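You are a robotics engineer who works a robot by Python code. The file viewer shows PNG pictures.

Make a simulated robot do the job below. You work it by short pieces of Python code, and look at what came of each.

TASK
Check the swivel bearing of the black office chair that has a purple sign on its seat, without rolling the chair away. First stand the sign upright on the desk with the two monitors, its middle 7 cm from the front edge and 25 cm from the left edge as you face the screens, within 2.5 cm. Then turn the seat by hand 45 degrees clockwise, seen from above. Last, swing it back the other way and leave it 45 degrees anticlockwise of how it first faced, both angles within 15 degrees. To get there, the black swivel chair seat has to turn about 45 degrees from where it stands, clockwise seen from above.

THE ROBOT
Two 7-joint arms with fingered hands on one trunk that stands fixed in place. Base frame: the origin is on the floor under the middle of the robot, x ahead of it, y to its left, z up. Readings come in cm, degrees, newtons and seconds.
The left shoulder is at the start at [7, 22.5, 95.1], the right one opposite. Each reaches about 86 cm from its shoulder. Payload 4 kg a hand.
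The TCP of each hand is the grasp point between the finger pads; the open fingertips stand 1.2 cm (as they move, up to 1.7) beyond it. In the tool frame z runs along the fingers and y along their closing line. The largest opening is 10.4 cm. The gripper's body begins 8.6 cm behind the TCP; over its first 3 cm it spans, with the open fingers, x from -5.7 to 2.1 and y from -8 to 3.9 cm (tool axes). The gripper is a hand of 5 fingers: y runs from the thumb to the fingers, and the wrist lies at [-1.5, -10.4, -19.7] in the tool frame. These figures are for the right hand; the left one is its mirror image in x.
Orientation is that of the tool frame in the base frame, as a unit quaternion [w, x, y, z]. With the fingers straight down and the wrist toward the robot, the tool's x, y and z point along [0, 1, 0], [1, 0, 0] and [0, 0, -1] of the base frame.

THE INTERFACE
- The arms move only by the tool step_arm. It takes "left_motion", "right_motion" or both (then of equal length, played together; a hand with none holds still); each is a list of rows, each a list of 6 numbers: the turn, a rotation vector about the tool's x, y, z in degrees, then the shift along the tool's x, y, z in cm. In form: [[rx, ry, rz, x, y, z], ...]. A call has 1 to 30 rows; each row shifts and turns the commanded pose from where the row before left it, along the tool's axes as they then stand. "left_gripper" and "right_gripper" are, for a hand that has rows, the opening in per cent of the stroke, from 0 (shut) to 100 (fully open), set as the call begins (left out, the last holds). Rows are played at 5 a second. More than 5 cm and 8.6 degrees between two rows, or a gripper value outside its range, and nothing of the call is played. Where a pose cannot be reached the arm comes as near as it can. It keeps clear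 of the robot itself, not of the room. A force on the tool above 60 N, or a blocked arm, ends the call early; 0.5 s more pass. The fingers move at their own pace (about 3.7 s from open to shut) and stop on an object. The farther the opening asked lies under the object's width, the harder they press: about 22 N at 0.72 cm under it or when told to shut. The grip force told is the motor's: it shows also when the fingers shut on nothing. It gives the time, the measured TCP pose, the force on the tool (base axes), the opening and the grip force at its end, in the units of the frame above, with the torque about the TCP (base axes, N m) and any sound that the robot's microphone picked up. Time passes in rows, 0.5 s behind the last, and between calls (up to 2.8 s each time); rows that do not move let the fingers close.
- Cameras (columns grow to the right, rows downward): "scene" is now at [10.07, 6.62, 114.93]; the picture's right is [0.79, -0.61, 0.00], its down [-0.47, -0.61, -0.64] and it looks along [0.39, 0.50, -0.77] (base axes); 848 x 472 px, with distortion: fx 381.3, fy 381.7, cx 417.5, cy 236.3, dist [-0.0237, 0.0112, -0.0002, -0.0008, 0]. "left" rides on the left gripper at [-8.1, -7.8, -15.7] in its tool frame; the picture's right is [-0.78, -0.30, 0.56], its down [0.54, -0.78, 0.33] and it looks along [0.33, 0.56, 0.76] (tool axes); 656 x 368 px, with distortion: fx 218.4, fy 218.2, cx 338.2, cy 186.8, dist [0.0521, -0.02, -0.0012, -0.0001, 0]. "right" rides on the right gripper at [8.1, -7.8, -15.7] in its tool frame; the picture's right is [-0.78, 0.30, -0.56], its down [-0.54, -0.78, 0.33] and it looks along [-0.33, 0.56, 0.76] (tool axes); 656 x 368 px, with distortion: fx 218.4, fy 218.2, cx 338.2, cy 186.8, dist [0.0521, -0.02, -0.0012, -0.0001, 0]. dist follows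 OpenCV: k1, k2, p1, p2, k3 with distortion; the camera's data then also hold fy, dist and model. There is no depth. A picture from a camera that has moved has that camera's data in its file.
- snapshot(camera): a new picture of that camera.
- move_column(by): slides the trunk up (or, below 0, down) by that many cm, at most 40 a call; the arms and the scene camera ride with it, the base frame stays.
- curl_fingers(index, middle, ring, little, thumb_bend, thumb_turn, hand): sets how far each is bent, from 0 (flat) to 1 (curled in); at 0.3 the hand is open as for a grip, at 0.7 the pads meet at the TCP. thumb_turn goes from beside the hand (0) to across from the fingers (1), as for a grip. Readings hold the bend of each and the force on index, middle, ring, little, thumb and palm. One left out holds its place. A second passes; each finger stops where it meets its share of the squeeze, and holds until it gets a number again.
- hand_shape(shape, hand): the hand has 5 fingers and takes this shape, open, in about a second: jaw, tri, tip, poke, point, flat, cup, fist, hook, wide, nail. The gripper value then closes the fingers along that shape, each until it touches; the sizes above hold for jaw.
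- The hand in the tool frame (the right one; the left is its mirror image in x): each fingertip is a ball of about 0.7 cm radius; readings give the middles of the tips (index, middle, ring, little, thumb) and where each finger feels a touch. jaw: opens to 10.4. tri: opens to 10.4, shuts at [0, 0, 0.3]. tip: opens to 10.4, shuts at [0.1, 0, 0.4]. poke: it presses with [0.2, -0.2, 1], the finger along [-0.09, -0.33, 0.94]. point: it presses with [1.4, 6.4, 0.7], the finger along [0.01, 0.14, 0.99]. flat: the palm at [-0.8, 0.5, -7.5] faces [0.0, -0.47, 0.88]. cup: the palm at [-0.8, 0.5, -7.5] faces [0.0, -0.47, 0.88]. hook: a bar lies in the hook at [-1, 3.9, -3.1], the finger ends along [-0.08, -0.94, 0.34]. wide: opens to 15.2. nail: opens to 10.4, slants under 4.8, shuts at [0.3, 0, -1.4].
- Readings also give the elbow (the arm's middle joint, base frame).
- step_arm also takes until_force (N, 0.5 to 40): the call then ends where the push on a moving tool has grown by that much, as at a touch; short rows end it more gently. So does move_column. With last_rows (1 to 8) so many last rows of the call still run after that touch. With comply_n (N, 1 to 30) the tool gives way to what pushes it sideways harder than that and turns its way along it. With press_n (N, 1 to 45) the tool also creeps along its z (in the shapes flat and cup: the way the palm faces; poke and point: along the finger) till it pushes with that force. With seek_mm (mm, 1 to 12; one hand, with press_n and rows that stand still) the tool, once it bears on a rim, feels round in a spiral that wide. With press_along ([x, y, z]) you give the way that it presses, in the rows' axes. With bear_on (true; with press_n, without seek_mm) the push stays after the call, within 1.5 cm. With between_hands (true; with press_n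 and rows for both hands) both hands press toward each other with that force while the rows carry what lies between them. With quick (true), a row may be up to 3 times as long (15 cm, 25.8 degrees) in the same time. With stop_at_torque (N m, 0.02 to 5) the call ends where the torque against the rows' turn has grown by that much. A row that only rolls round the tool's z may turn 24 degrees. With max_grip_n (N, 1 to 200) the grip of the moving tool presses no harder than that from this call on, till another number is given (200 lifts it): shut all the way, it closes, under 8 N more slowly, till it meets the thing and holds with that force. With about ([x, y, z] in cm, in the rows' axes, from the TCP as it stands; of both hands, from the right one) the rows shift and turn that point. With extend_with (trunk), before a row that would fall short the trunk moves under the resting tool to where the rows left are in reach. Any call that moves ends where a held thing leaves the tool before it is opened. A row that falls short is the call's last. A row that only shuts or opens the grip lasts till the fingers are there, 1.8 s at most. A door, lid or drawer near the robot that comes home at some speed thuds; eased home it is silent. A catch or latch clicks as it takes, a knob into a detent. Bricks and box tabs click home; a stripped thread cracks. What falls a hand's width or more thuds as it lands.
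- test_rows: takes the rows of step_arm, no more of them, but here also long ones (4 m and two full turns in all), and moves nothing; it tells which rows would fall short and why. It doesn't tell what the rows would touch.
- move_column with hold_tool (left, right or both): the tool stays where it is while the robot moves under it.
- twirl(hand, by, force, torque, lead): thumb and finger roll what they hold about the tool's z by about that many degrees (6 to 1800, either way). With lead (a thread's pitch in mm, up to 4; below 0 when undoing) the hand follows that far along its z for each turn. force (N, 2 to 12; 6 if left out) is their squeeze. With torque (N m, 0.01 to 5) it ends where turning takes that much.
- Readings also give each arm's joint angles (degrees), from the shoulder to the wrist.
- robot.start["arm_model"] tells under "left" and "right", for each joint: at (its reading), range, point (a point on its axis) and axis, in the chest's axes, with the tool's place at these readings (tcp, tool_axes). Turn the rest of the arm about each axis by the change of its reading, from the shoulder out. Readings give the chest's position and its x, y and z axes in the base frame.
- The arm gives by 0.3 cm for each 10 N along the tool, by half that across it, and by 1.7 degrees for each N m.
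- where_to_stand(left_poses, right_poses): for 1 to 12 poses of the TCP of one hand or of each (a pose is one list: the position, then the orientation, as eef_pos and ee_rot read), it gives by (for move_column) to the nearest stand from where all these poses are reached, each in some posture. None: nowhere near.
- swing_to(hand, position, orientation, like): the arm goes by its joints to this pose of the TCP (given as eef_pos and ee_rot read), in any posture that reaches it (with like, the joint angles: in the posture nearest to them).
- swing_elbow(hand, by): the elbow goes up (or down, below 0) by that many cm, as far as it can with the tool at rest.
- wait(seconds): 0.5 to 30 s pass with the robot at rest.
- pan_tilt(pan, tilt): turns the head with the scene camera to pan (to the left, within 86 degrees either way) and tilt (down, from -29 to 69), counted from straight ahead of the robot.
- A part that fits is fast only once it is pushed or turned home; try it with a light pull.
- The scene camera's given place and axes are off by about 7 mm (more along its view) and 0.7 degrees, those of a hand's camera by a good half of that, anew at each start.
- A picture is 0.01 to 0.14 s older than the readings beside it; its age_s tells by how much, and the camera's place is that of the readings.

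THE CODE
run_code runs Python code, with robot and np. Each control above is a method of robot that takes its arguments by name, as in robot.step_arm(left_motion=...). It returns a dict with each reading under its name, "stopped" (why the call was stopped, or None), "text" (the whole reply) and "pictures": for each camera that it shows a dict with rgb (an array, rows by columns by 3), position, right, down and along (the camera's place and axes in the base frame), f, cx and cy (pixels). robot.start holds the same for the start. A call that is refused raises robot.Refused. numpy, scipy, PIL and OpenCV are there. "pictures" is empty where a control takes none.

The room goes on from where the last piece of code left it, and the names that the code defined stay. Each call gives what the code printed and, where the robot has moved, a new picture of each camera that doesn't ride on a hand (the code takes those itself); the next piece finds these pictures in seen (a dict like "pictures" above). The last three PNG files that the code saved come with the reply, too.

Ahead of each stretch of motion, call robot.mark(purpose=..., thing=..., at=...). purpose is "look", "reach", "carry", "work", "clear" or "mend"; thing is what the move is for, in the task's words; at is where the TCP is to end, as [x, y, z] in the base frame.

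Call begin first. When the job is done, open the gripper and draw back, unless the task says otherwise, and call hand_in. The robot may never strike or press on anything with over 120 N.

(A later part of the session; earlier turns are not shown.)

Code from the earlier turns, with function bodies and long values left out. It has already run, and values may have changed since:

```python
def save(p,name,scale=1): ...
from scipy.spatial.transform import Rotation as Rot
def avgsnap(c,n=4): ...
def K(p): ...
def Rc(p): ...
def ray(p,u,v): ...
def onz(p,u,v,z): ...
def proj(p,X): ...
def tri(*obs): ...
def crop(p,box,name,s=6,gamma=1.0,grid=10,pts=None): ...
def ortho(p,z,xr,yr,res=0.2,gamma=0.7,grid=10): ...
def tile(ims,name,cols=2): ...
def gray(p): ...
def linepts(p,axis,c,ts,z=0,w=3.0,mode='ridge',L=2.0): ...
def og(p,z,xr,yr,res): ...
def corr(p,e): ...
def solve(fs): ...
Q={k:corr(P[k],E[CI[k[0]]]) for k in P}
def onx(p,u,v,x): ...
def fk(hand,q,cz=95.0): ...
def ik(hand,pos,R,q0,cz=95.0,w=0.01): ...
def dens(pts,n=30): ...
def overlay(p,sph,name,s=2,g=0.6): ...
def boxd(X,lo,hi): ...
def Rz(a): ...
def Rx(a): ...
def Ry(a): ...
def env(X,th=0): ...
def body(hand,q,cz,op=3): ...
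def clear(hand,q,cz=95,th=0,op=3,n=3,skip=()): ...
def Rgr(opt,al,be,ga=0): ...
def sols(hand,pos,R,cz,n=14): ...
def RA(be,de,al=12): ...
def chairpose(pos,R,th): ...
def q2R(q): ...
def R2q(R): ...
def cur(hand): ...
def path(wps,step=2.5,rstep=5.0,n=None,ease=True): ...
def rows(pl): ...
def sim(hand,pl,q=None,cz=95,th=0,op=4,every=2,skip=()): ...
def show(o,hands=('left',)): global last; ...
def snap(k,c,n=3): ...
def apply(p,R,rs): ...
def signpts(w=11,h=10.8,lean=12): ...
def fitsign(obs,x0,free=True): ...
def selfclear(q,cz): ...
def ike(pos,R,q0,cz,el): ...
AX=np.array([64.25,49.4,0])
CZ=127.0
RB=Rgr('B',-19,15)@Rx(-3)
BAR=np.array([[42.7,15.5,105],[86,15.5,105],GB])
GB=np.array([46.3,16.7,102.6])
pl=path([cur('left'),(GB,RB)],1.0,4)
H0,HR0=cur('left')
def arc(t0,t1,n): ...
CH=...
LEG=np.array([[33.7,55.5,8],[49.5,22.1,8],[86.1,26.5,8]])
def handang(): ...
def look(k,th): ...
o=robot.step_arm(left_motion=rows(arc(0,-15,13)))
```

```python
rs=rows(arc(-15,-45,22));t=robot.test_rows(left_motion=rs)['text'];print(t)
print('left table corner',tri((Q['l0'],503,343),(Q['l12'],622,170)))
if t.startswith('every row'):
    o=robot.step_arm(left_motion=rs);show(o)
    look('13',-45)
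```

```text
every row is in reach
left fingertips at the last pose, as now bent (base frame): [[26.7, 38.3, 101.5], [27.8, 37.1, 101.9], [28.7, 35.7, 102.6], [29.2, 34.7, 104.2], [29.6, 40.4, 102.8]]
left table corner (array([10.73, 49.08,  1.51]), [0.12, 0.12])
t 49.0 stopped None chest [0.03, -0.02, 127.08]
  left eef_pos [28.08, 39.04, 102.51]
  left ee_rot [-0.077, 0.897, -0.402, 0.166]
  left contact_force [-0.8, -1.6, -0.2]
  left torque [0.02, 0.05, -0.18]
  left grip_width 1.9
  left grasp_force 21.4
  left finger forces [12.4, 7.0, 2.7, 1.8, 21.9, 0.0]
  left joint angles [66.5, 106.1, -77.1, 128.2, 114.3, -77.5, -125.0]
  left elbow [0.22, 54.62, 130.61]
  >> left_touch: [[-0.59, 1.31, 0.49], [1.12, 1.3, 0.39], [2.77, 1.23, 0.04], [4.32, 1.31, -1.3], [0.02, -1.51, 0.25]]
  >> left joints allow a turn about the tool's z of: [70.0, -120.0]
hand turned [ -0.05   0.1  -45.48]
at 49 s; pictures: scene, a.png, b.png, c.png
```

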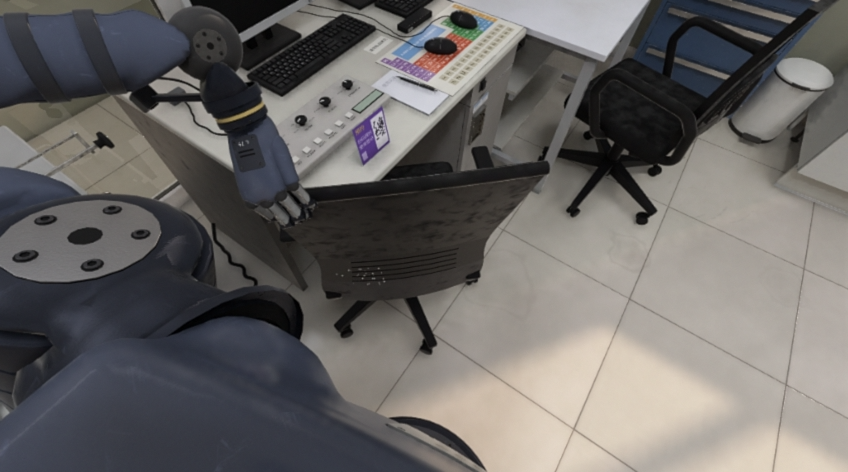

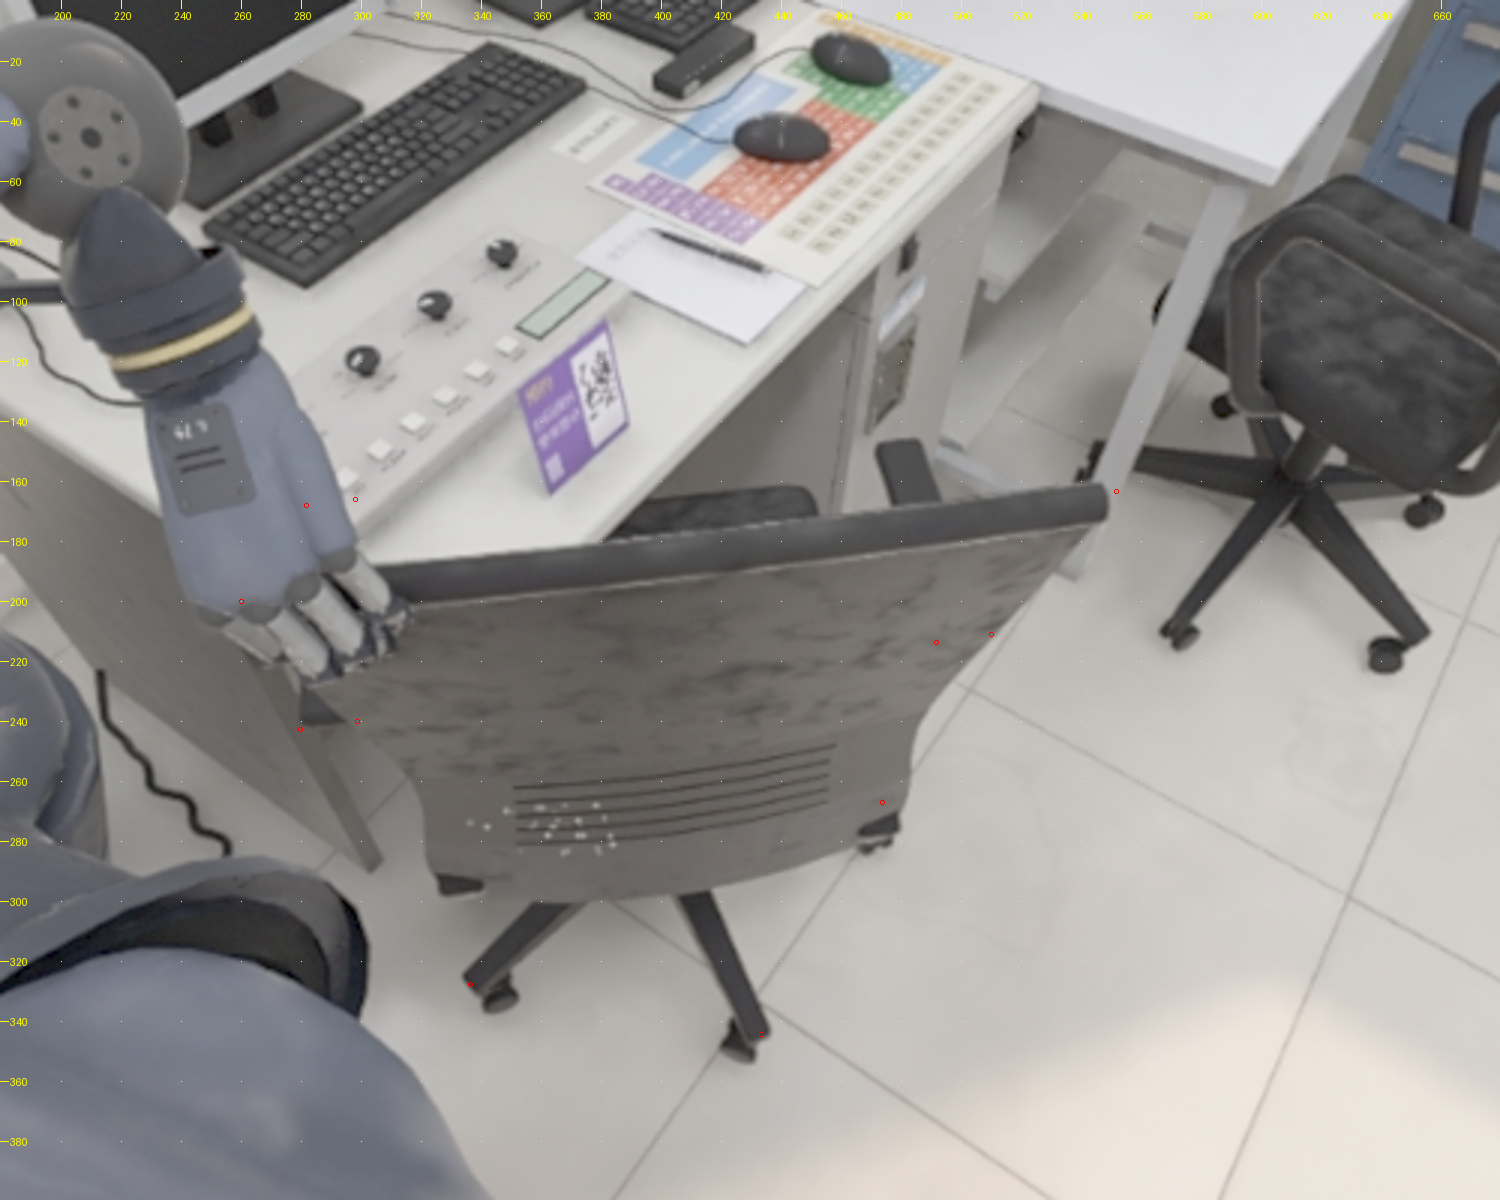

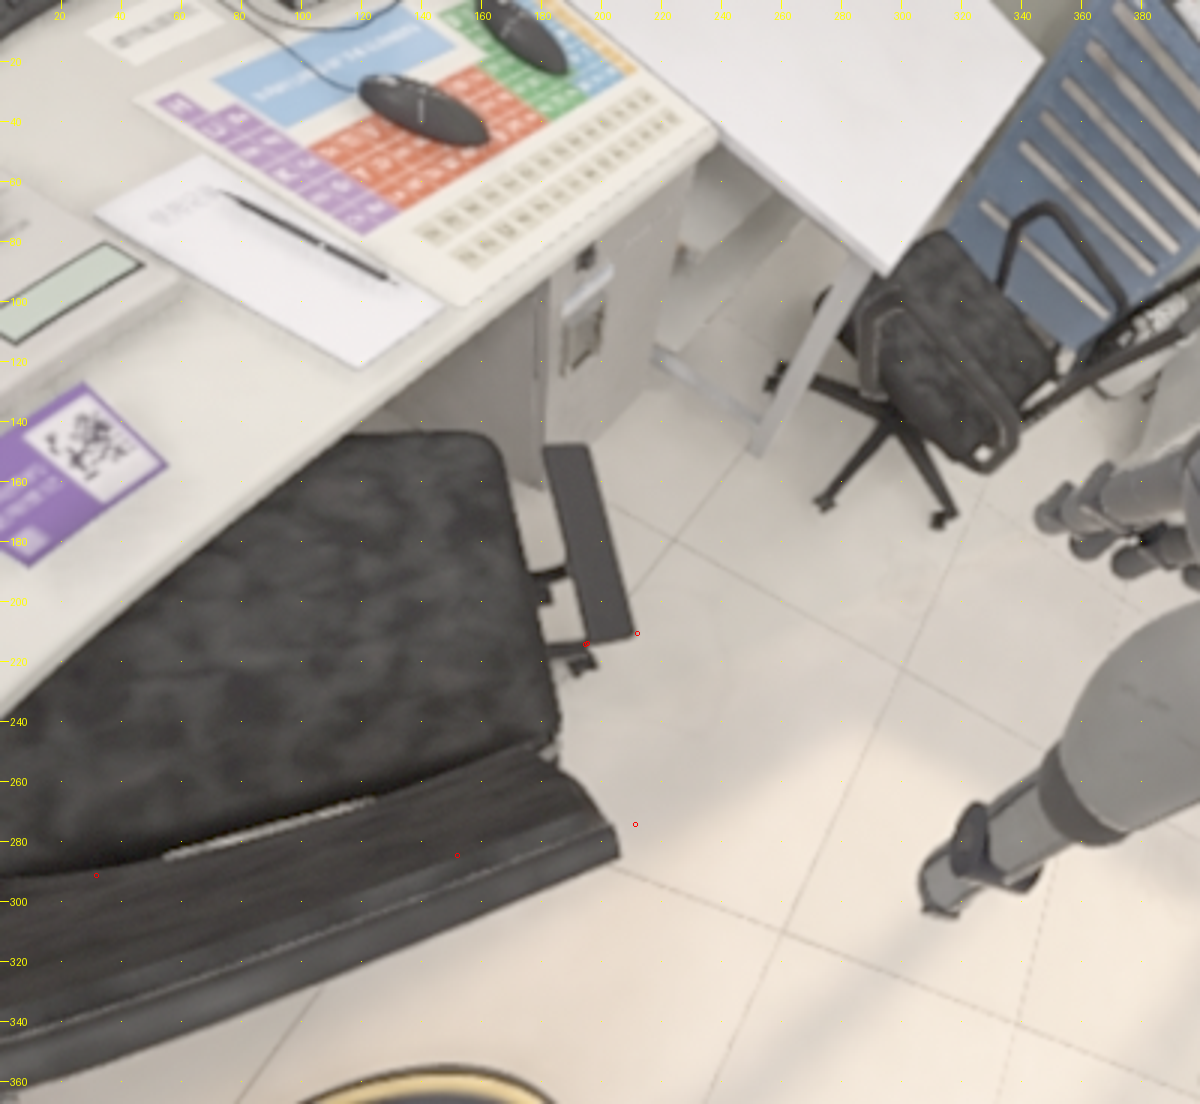

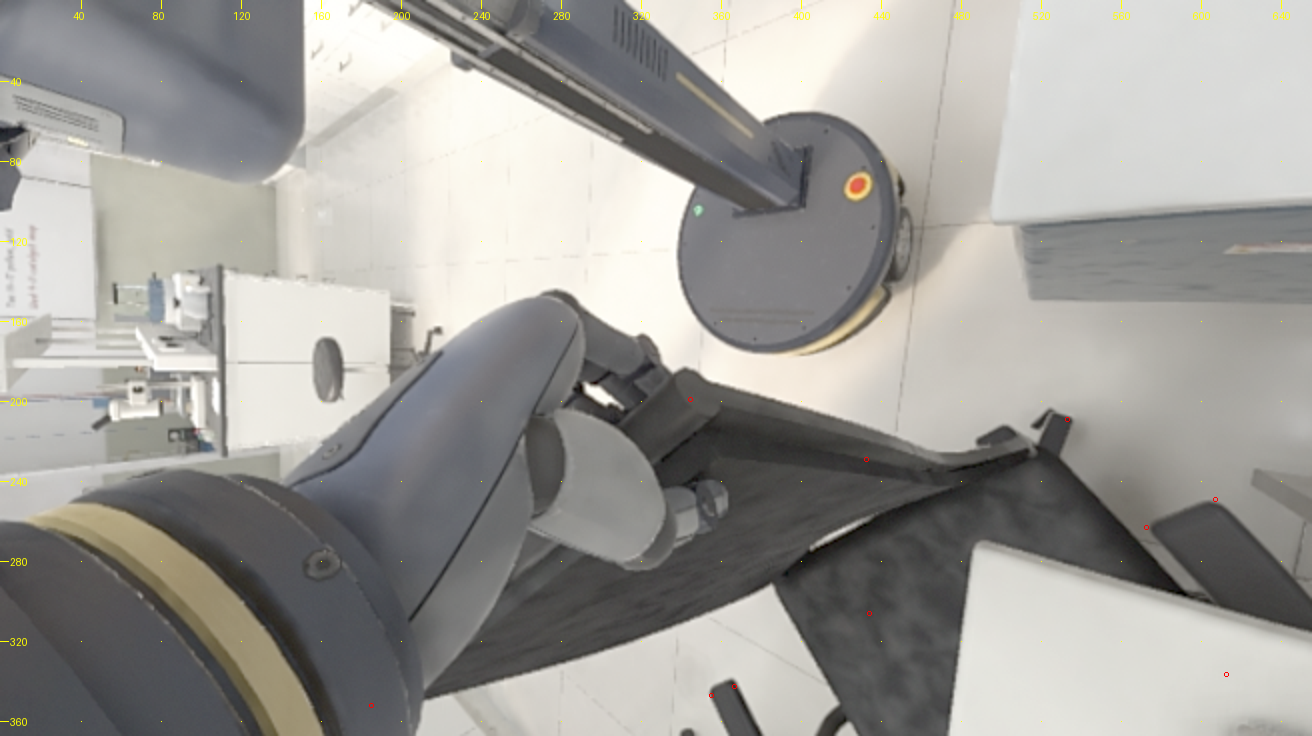

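```python
a,b=onz(Q['r13'],195,148,63.5),onz(Q['r13'],210,210,63.5);print('armrest heading',np.degrees(np.arctan2(*(a-b)[1::-1]))-90)
robot.mark(purpose="work",thing="seat of the black office chair, to 45 degrees anticlockwise",at=chairpose(H0,HR0,44)[0].tolist())
rs=rows(arc(-45,35,30));t=robot.test_rows(left_motion=rs)['text'];print(t)
if t.startswith('every row'):
    o=robot.step_arm(left_motion=rs);show(o)
    look('14',35)
```

```text
armrest heading -46.349515323227415
every row is in reach
left fingertips at the last pose, as now bent (base frame): [[68.9, 10.7, 101.6], [70.4, 11.5, 101.9], [71.8, 12.2, 102.6], [73.0, 12.5, 104.2], [67.4, 13.9, 102.8]]
t 55.4 stopped None chest [0.05, -0.03, 127.09]
  left eef_pos [68.32, 12.17, 102.41]
  left ee_rot [-0.169, 0.944, 0.274, 0.077]
  left contact_force [-0.2, 2.4, 1.1]
  left torque [0.01, 0.1, -0.15]
  left grip_width 1.86
  left grasp_force 21.8
  left finger forces [11.4, 5.7, 2.2, 1.7, 23.1, 0.1]
  left joint angles [80.0, 21.3, -76.5, 63.4, 71.4, -70.8, -20.9]
  left elbow [38.1, 32.9, 121.94]
  >> left_touch: [[-0.58, 1.19, 0.36], [1.07, 1.22, 0.37], [2.78, 1.21, 0.09], [4.2, 1.1, -1.2], [-0.08, -1.69, 0.31]]
  >> left joints allow a turn about the tool's z of: [40.0, -130.0]
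hand turned [ 0.22  0.01 35.19]
at 55 s; pictures: scene, a.png, b.png, c.png
```

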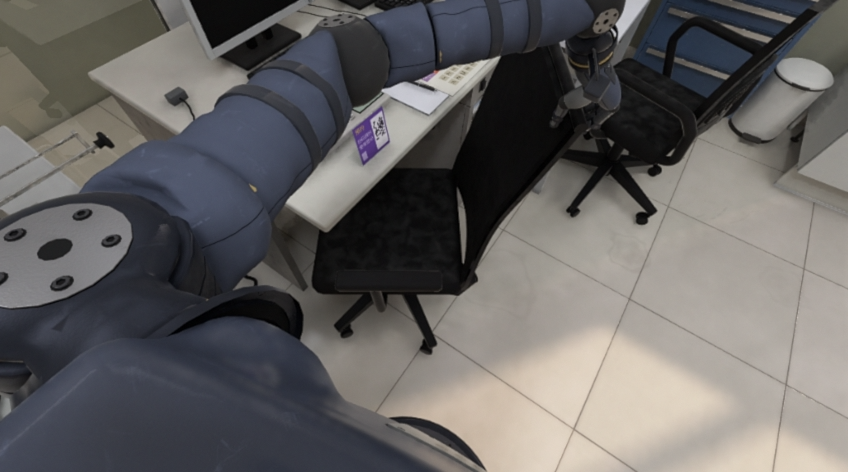

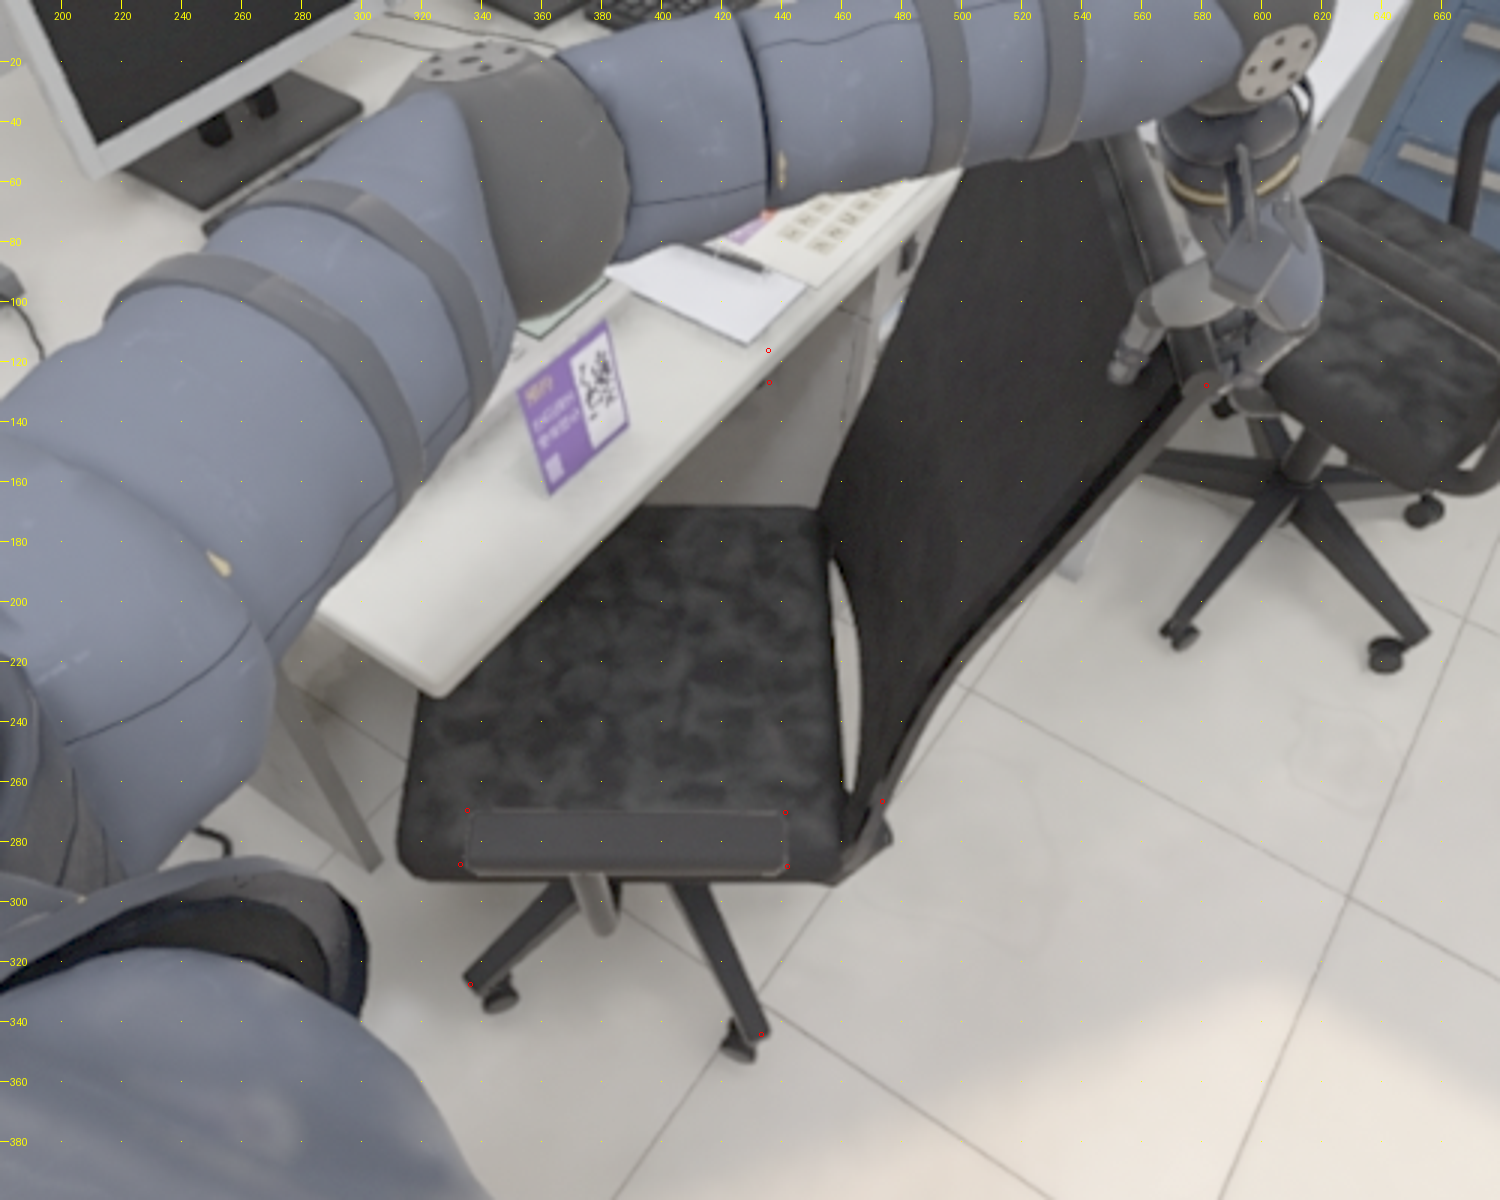

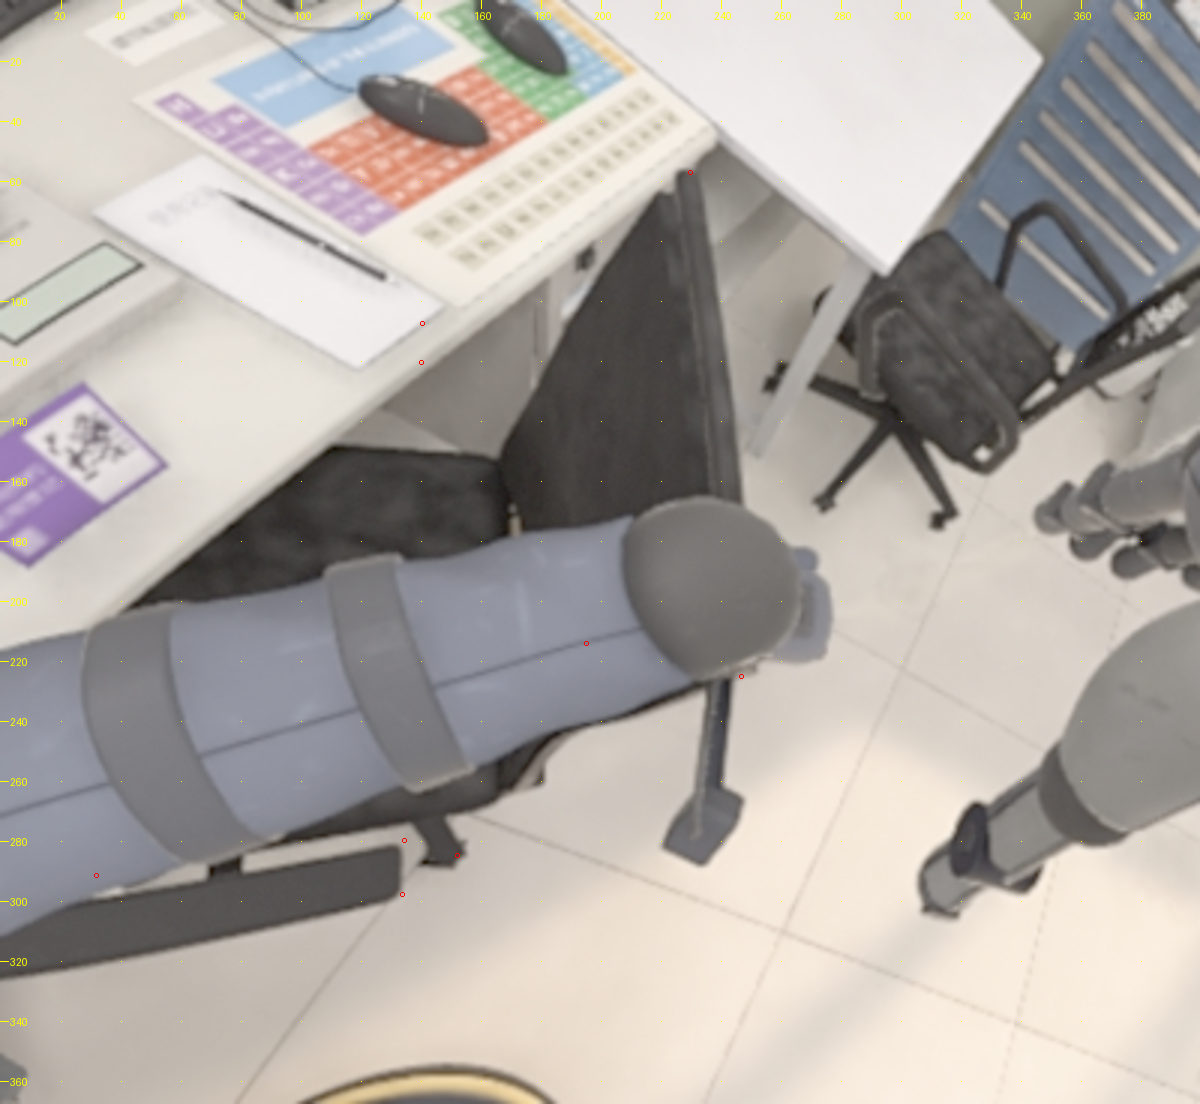

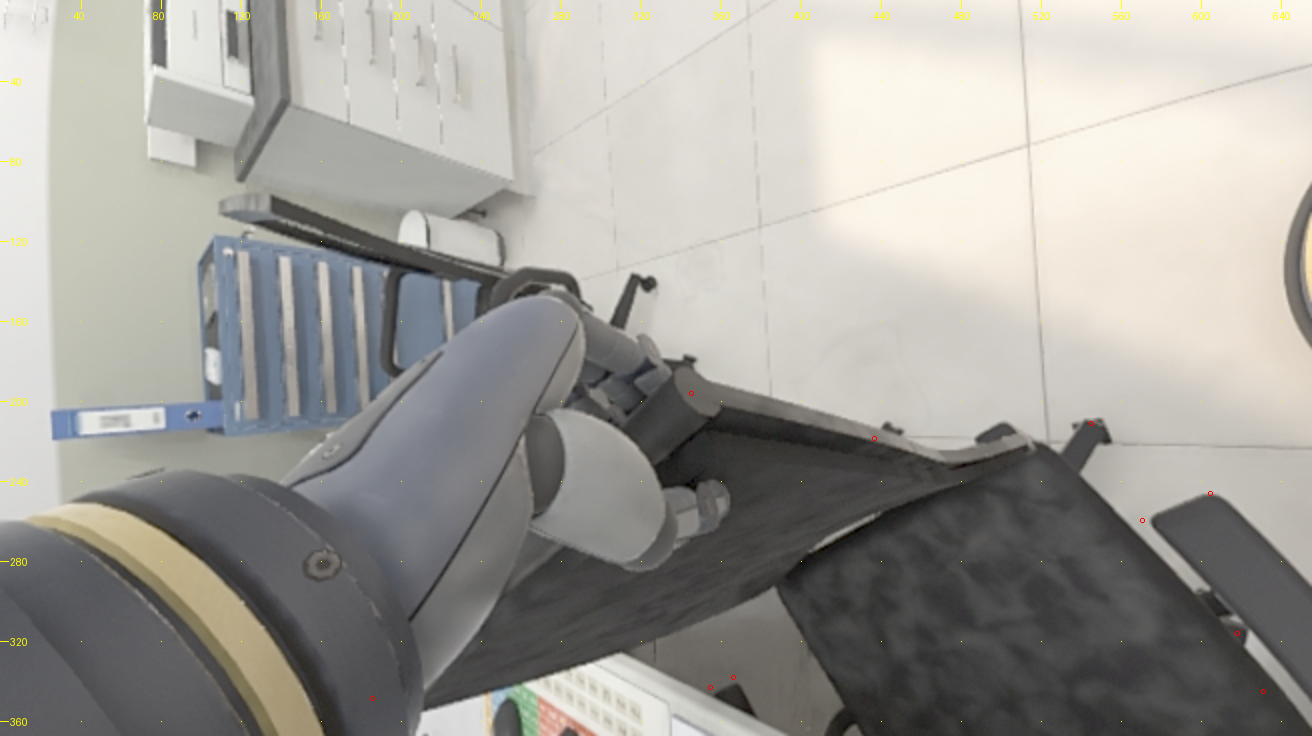

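```python
se=dens([(452,168),(460,147),(470,127),(479,104),(487,84),(500,56)])
le=dens([(388,294),(350,309),(300,327),(260,341),(213,354)])
for uv in [(167,146),(178,128),(186,111),(194,98),(206,81),(220,64)]:
    c=[tri((Q['r14'],*uv),(Q['s14'],*w)) for w in se];i=np.argmin([k[1][0] for k in c])
    c2=[tri((Q['r14'],*uv),(Q['l14'],*w)) for w in le];j=np.argmin([k[1][0] for k in c2])
    X=c[i][0];v=X-AX;r_=np.hypot(*v[:2])
    print(c[i],c2[j],'deg to desk',np.degrees(np.arcsin((47.8-AX[1])/r_)-np.arctan2(v[1],v[0])).round(1))
a,b=onz(Q['s14'],336,269.5,63.5),onz(Q['s14'],440,269,63.5);print('armrest heading',np.degrees(np.arctan2(*(a-b)[1::-1]))-90)
print(robot.test_rows(left_motion=rows(arc(35,45,8)))['text'])
```

```text
(array([75.22, 31.26, 98.27]), [0.03, 0.03]) (array([92.21, 44.24, 57.53]), [0.01, 0.01]) deg to desk 54.5
(array([118.22,  57.65,  23.88]), [0.0, 0.0]) (array([93.08, 40.97, 73.13]), [0.01, 0.01]) deg to desk -10.4
(array([92.96, 38.65, 85.31]), [0.03, 0.03]) (array([95.26, 40.05, 81.52]), [0.03, 0.03]) deg to desk 17.5
(array([211.65, 103.87, -81.09]), [0.0, 0.0]) (array([96.32, 38.77, 88.28]), [0.03, 0.03]) deg to desk -20.9
(array([106.21,  41.51,  85.62]), [0.28, 0.28]) (array([97.  , 36.54, 97.15]), [0.0, 0.0]) deg to desk 8.5
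(array([130.28,  50.14,  70.2 ]), [1.12, 1.12]) (array([100.25,  36.09, 101.65]), [0.62, 0.62]) deg to desk -2.0
armrest heading 35.72699105244541
every row is in reach
left fingertips at the last pose, as now bent (base frame): [[75.5, 12.2, 101.6], [76.8, 13.2, 102.0], [78.1, 14.1, 102.7], [79.1, 14.6, 104.2], [73.5, 15.1, 102.8]]
at 55 s; pictures: scene
```

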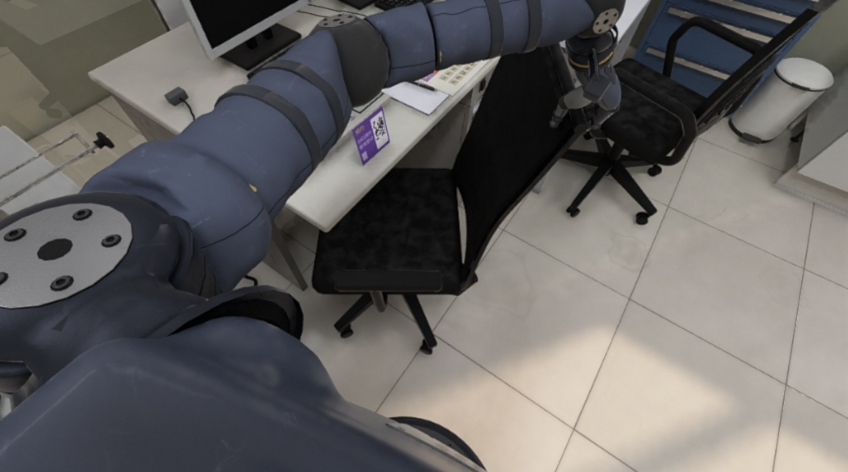

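```python
o=robot.step_arm(left_motion=rows(arc(35,43.3,10)),until_force=6);show(o)
look('15',43.5)
```

```text
t 58.4 stopped None chest [0.02, 0.08, 127.05]
  left eef_pos [73.64, 13.27, 102.54]
  left ee_rot [-0.172, 0.922, 0.339, 0.066]
  left contact_force [-1.5, 2.6, 0.7]
  left torque [-0.01, 0.09, -0.12]
  left grip_width 1.86
  left grasp_force 22.0
  left finger forces [11.4, 5.0, 2.2, 1.8, 23.4, 0.0]
  left joint angles [82.3, 10.7, -74.9, 39.3, 71.1, -68.4, -26.2]
  left elbow [39.46, 26.75, 123.06]
  >> left_touch: [[-0.63, 1.2, 0.36], [1.11, 1.22, 0.38], [2.76, 1.24, 0.17], [4.21, 1.2, -1.21], [-0.15, -1.61, 0.29]]
  >> left joints allow a turn about the tool's z of: [10.0, -100.0]
hand turned [ 0.01 -0.09 43.16]
at 58 s; pictures: scene, a.png, b.png, c.png
```

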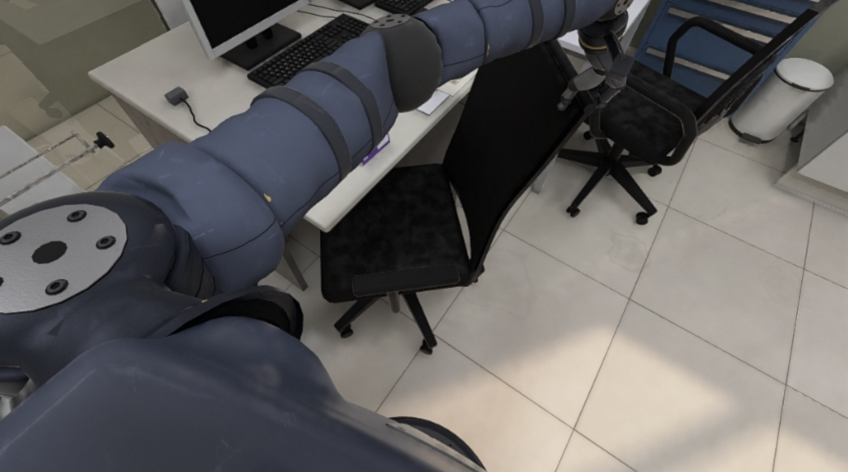

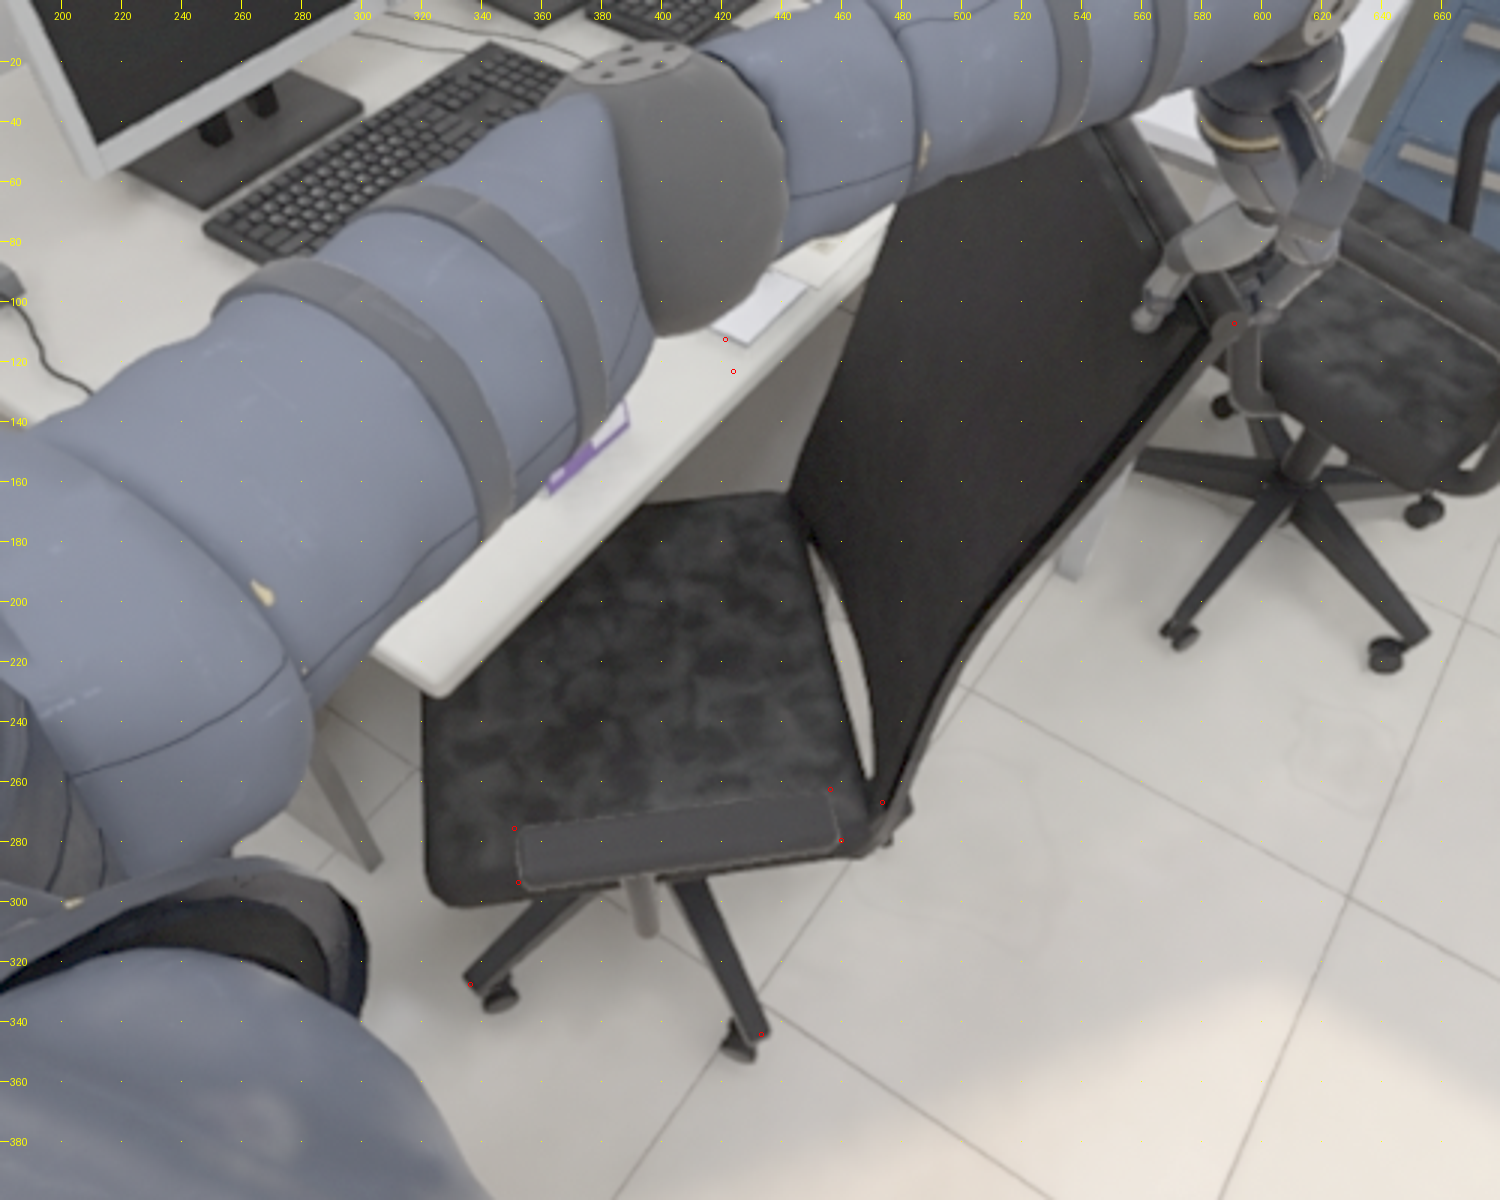

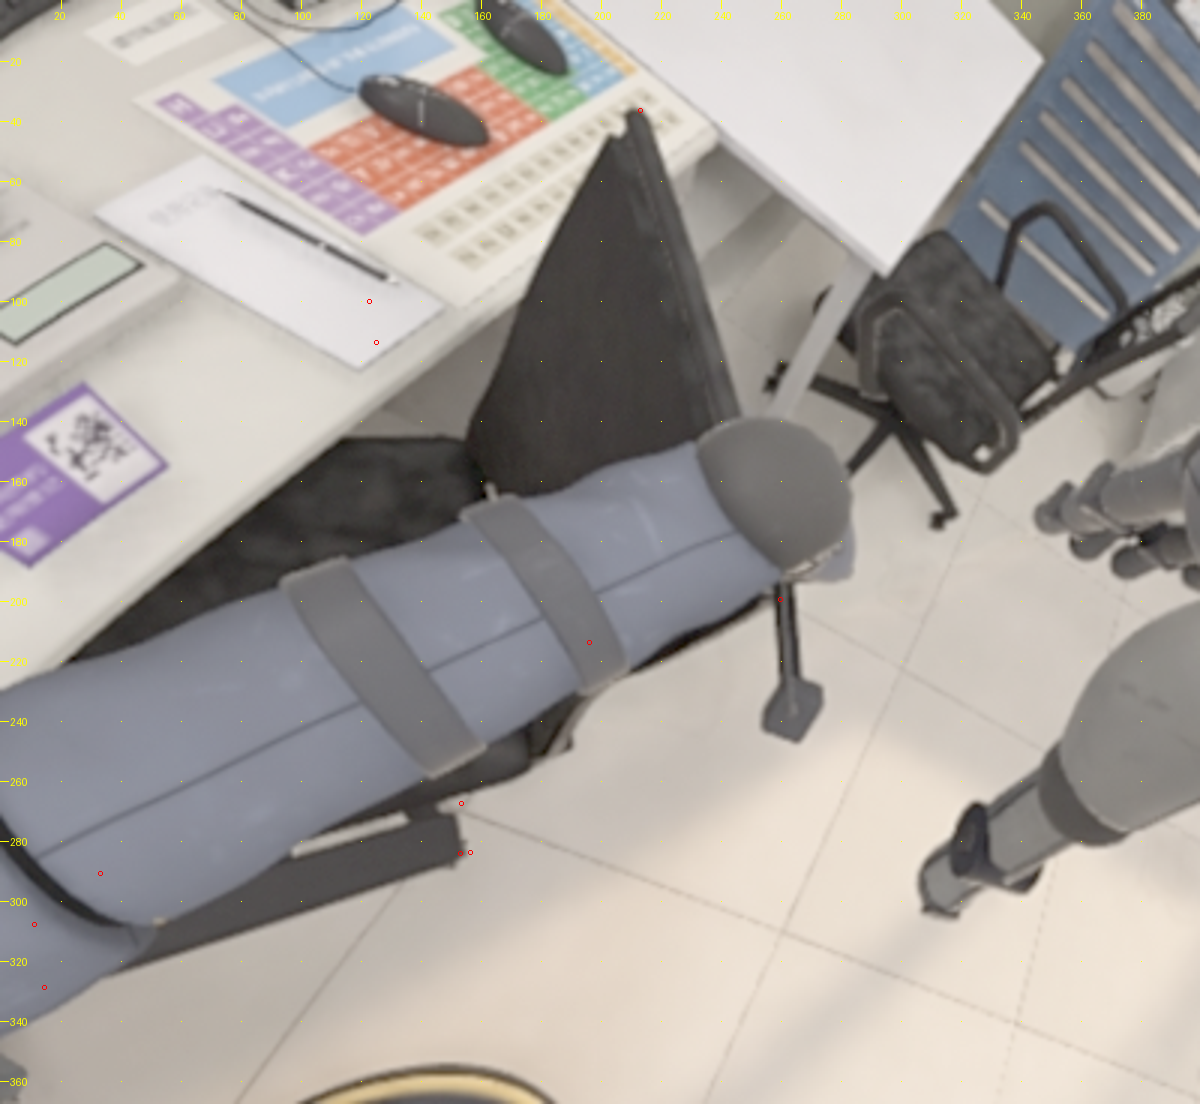

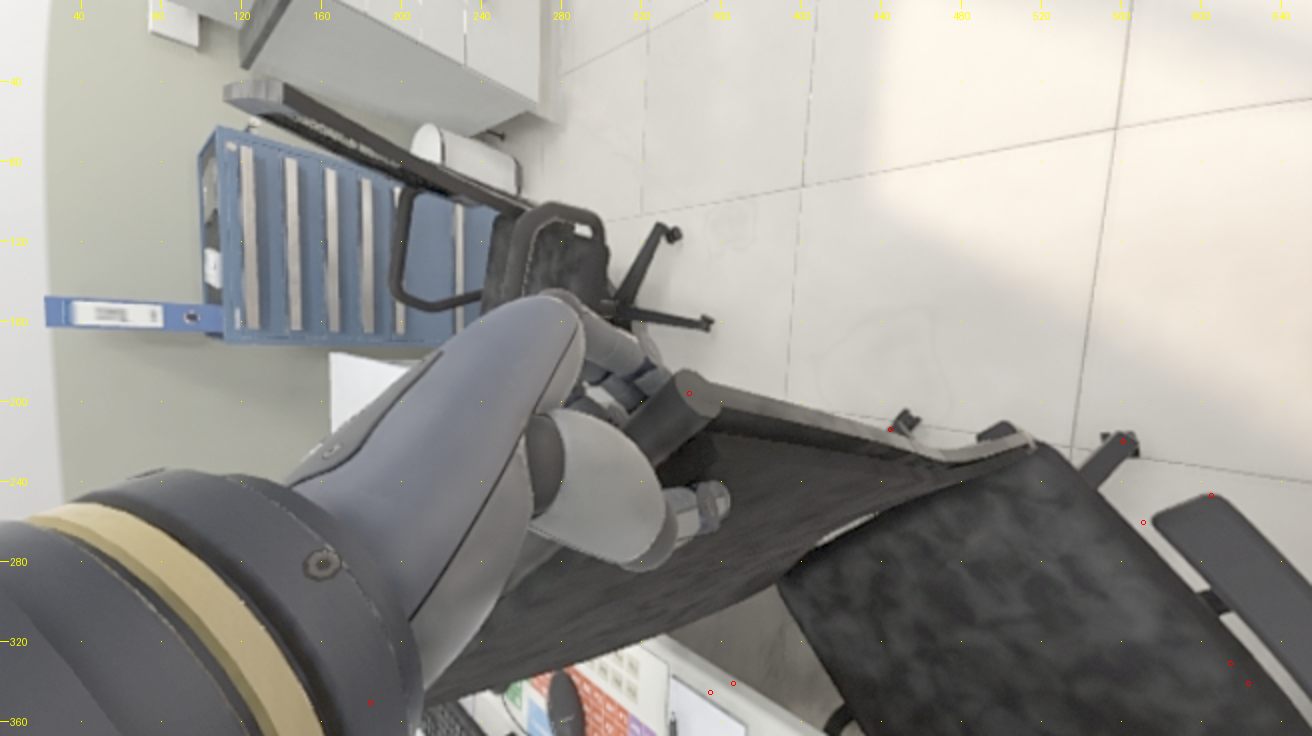

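```python
p_,R_=cur('left');ux=Rz(43.5)@np.array([-1,0,0.])
end=np.array([51,9,104.])
pl=path([(p_,R_),(p_+ux*5+[0,0,.3],R_),(p_+ux*11+[0,0,.6],R_),(end,Rz(-12)@R_)],1.6,4)
sim('left',pl,cz=CZ,th=43.5,op=8)
t=robot.test_rows(left_motion=rows(pl))['text'];print(t)
if t.startswith('every row'):
    robot.mark(purpose="clear",thing="backrest of the black office chair",at=end.tolist())
    o=robot.step_arm(left_motion=[[0]*6],left_gripper=100);show(o)
    if o['left_grip_width']>5:
        o=robot.step_arm(left_motion=rows(pl));show(o)
        look('16',43.5)
```

```text
0 [ 74.  13. 103.] [ 82.  11. -75.  40.  71. -68. -26.] e0.0 elb [ 40.  27. 123.] [(1.4, 'back', 'kn'), (39.9, 'desk', 'th')]
2 [ 72.  12. 103.] [ 82.  13. -76.  46.  70. -69. -21.] e0.0 elb [ 39.  28. 123.] [(1.7, 'back', 'kn'), (40.9, 'desk', 'th')]
4 [ 71.  10. 103.] [ 81.  14. -76.  54.  68. -71. -15.] e0.0 elb [ 39.  29. 123.] [(2.4, 'back', 'pip'), (42.0, 'armL', 'th')]
6 [ 68.   8. 103.] [ 81.  15. -77.  61.  67. -73.  -8.] e0.0 elb [ 39.  29. 122.] [(2.9, 'back', 'pip'), (42.1, 'armL', 'th')]
8 [ 65.   6. 103.] [ 81.  17. -78.  71.  65. -75.  -1.] e0.0 elb [ 39.  30. 122.] [(4.0, 'back', 'tip'), (42.0, 'armL', 'th')]
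10 [ 61.   6. 103.] [ 80.  22. -78.  82.  65. -77.   2.] e0.0 elb [ 38.  33. 122.] [(6.1, 'back', 'tip'), (41.4, 'armL', 'th')]
12 [ 57.   6. 104.] [ 79.  26. -78.  93.  65. -78.   4.] e0.0 elb [ 37.  35. 122.] [(8.7, 'back', 'tip'), (41.0, 'armL', 'th')]
14 [ 54.   7. 104.] [ 78.  30. -78. 101.  65. -79.   6.] e0.0 elb [ 36.  38. 121.] [(10.8, 'back', 'tip'), (40.6, 'armL', 'tip')]
16 [ 52.   8. 104.] [ 78.  34. -78. 107.  66. -79.   6.] e0.0 elb [ 35.  39. 121.] [(12.5, 'back', 'tip'), (40.1, 'armL', 'tip')]
17 [ 51.   9. 104.] [ 78.  35. -78. 109.  66. -79.   7.] e0.0 elb [ 34.  40. 121.] [(13.3, 'back', 'tip'), (39.9, 'armL', 'tip')]
every row is in reach
left fingertips at the last pose, as now bent (base frame): [[51.5, 7.3, 103.1], [52.9, 8.0, 103.5], [54.5, 8.6, 104.2], [55.5, 8.9, 105.7], [50.1, 10.6, 104.3]]
t 60.3 stopped None chest [-0.04, -0.03, 126.98]
  left eef_pos [73.72, 13.04, 102.62]
  left ee_rot [-0.172, 0.922, 0.342, 0.065]
  left contact_force [0.2, 0.5, -0.4]
  left torque [-0.01, -0.03, 0.01]
  left grip_width 10.15
  left grasp_force 0.0
  left finger forces [0.0, 0.0, 0.0, 0.1, 0.1, 0.0]
  left joint angles [82.4, 10.7, -74.9, 39.3, 71.0, -68.3, -26.0]
  left elbow [39.45, 26.62, 123.34]
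  >> left_mean force: [-0.35, 0.67, -0.09]
  >> right_mean force: [0.04, 0.0, -0.08]
  >> left joints allow a turn about the tool's z of: [10.0, -100.0]
t 64.2 stopped None chest [0.04, 0.04, 127.15]
  left eef_pos [51.01, 8.81, 104.21]
  left ee_rot [-0.165, 0.951, 0.246, 0.084]
  left contact_force [0.4, -0.3, -0.4]
  left torque [0.0, 0.0, 0.01]
  left grip_width 10.15
  left grasp_force 0.0
  left finger forces [0.0, 0.1, 0.0, 0.1, 0.0, 0.1]
  left joint angles [78.3, 34.9, -78.3, 109.2, 66.0, -79.4, 7.5]
  left elbow [34.59, 39.64, 121.91]
  >> left joints allow a turn about the tool's z of: [170.0, -160.0]
hand turned [ 0.04 -0.24 31.77]
at 64 s; pictures: scene, a.png, b.png, c.png
```

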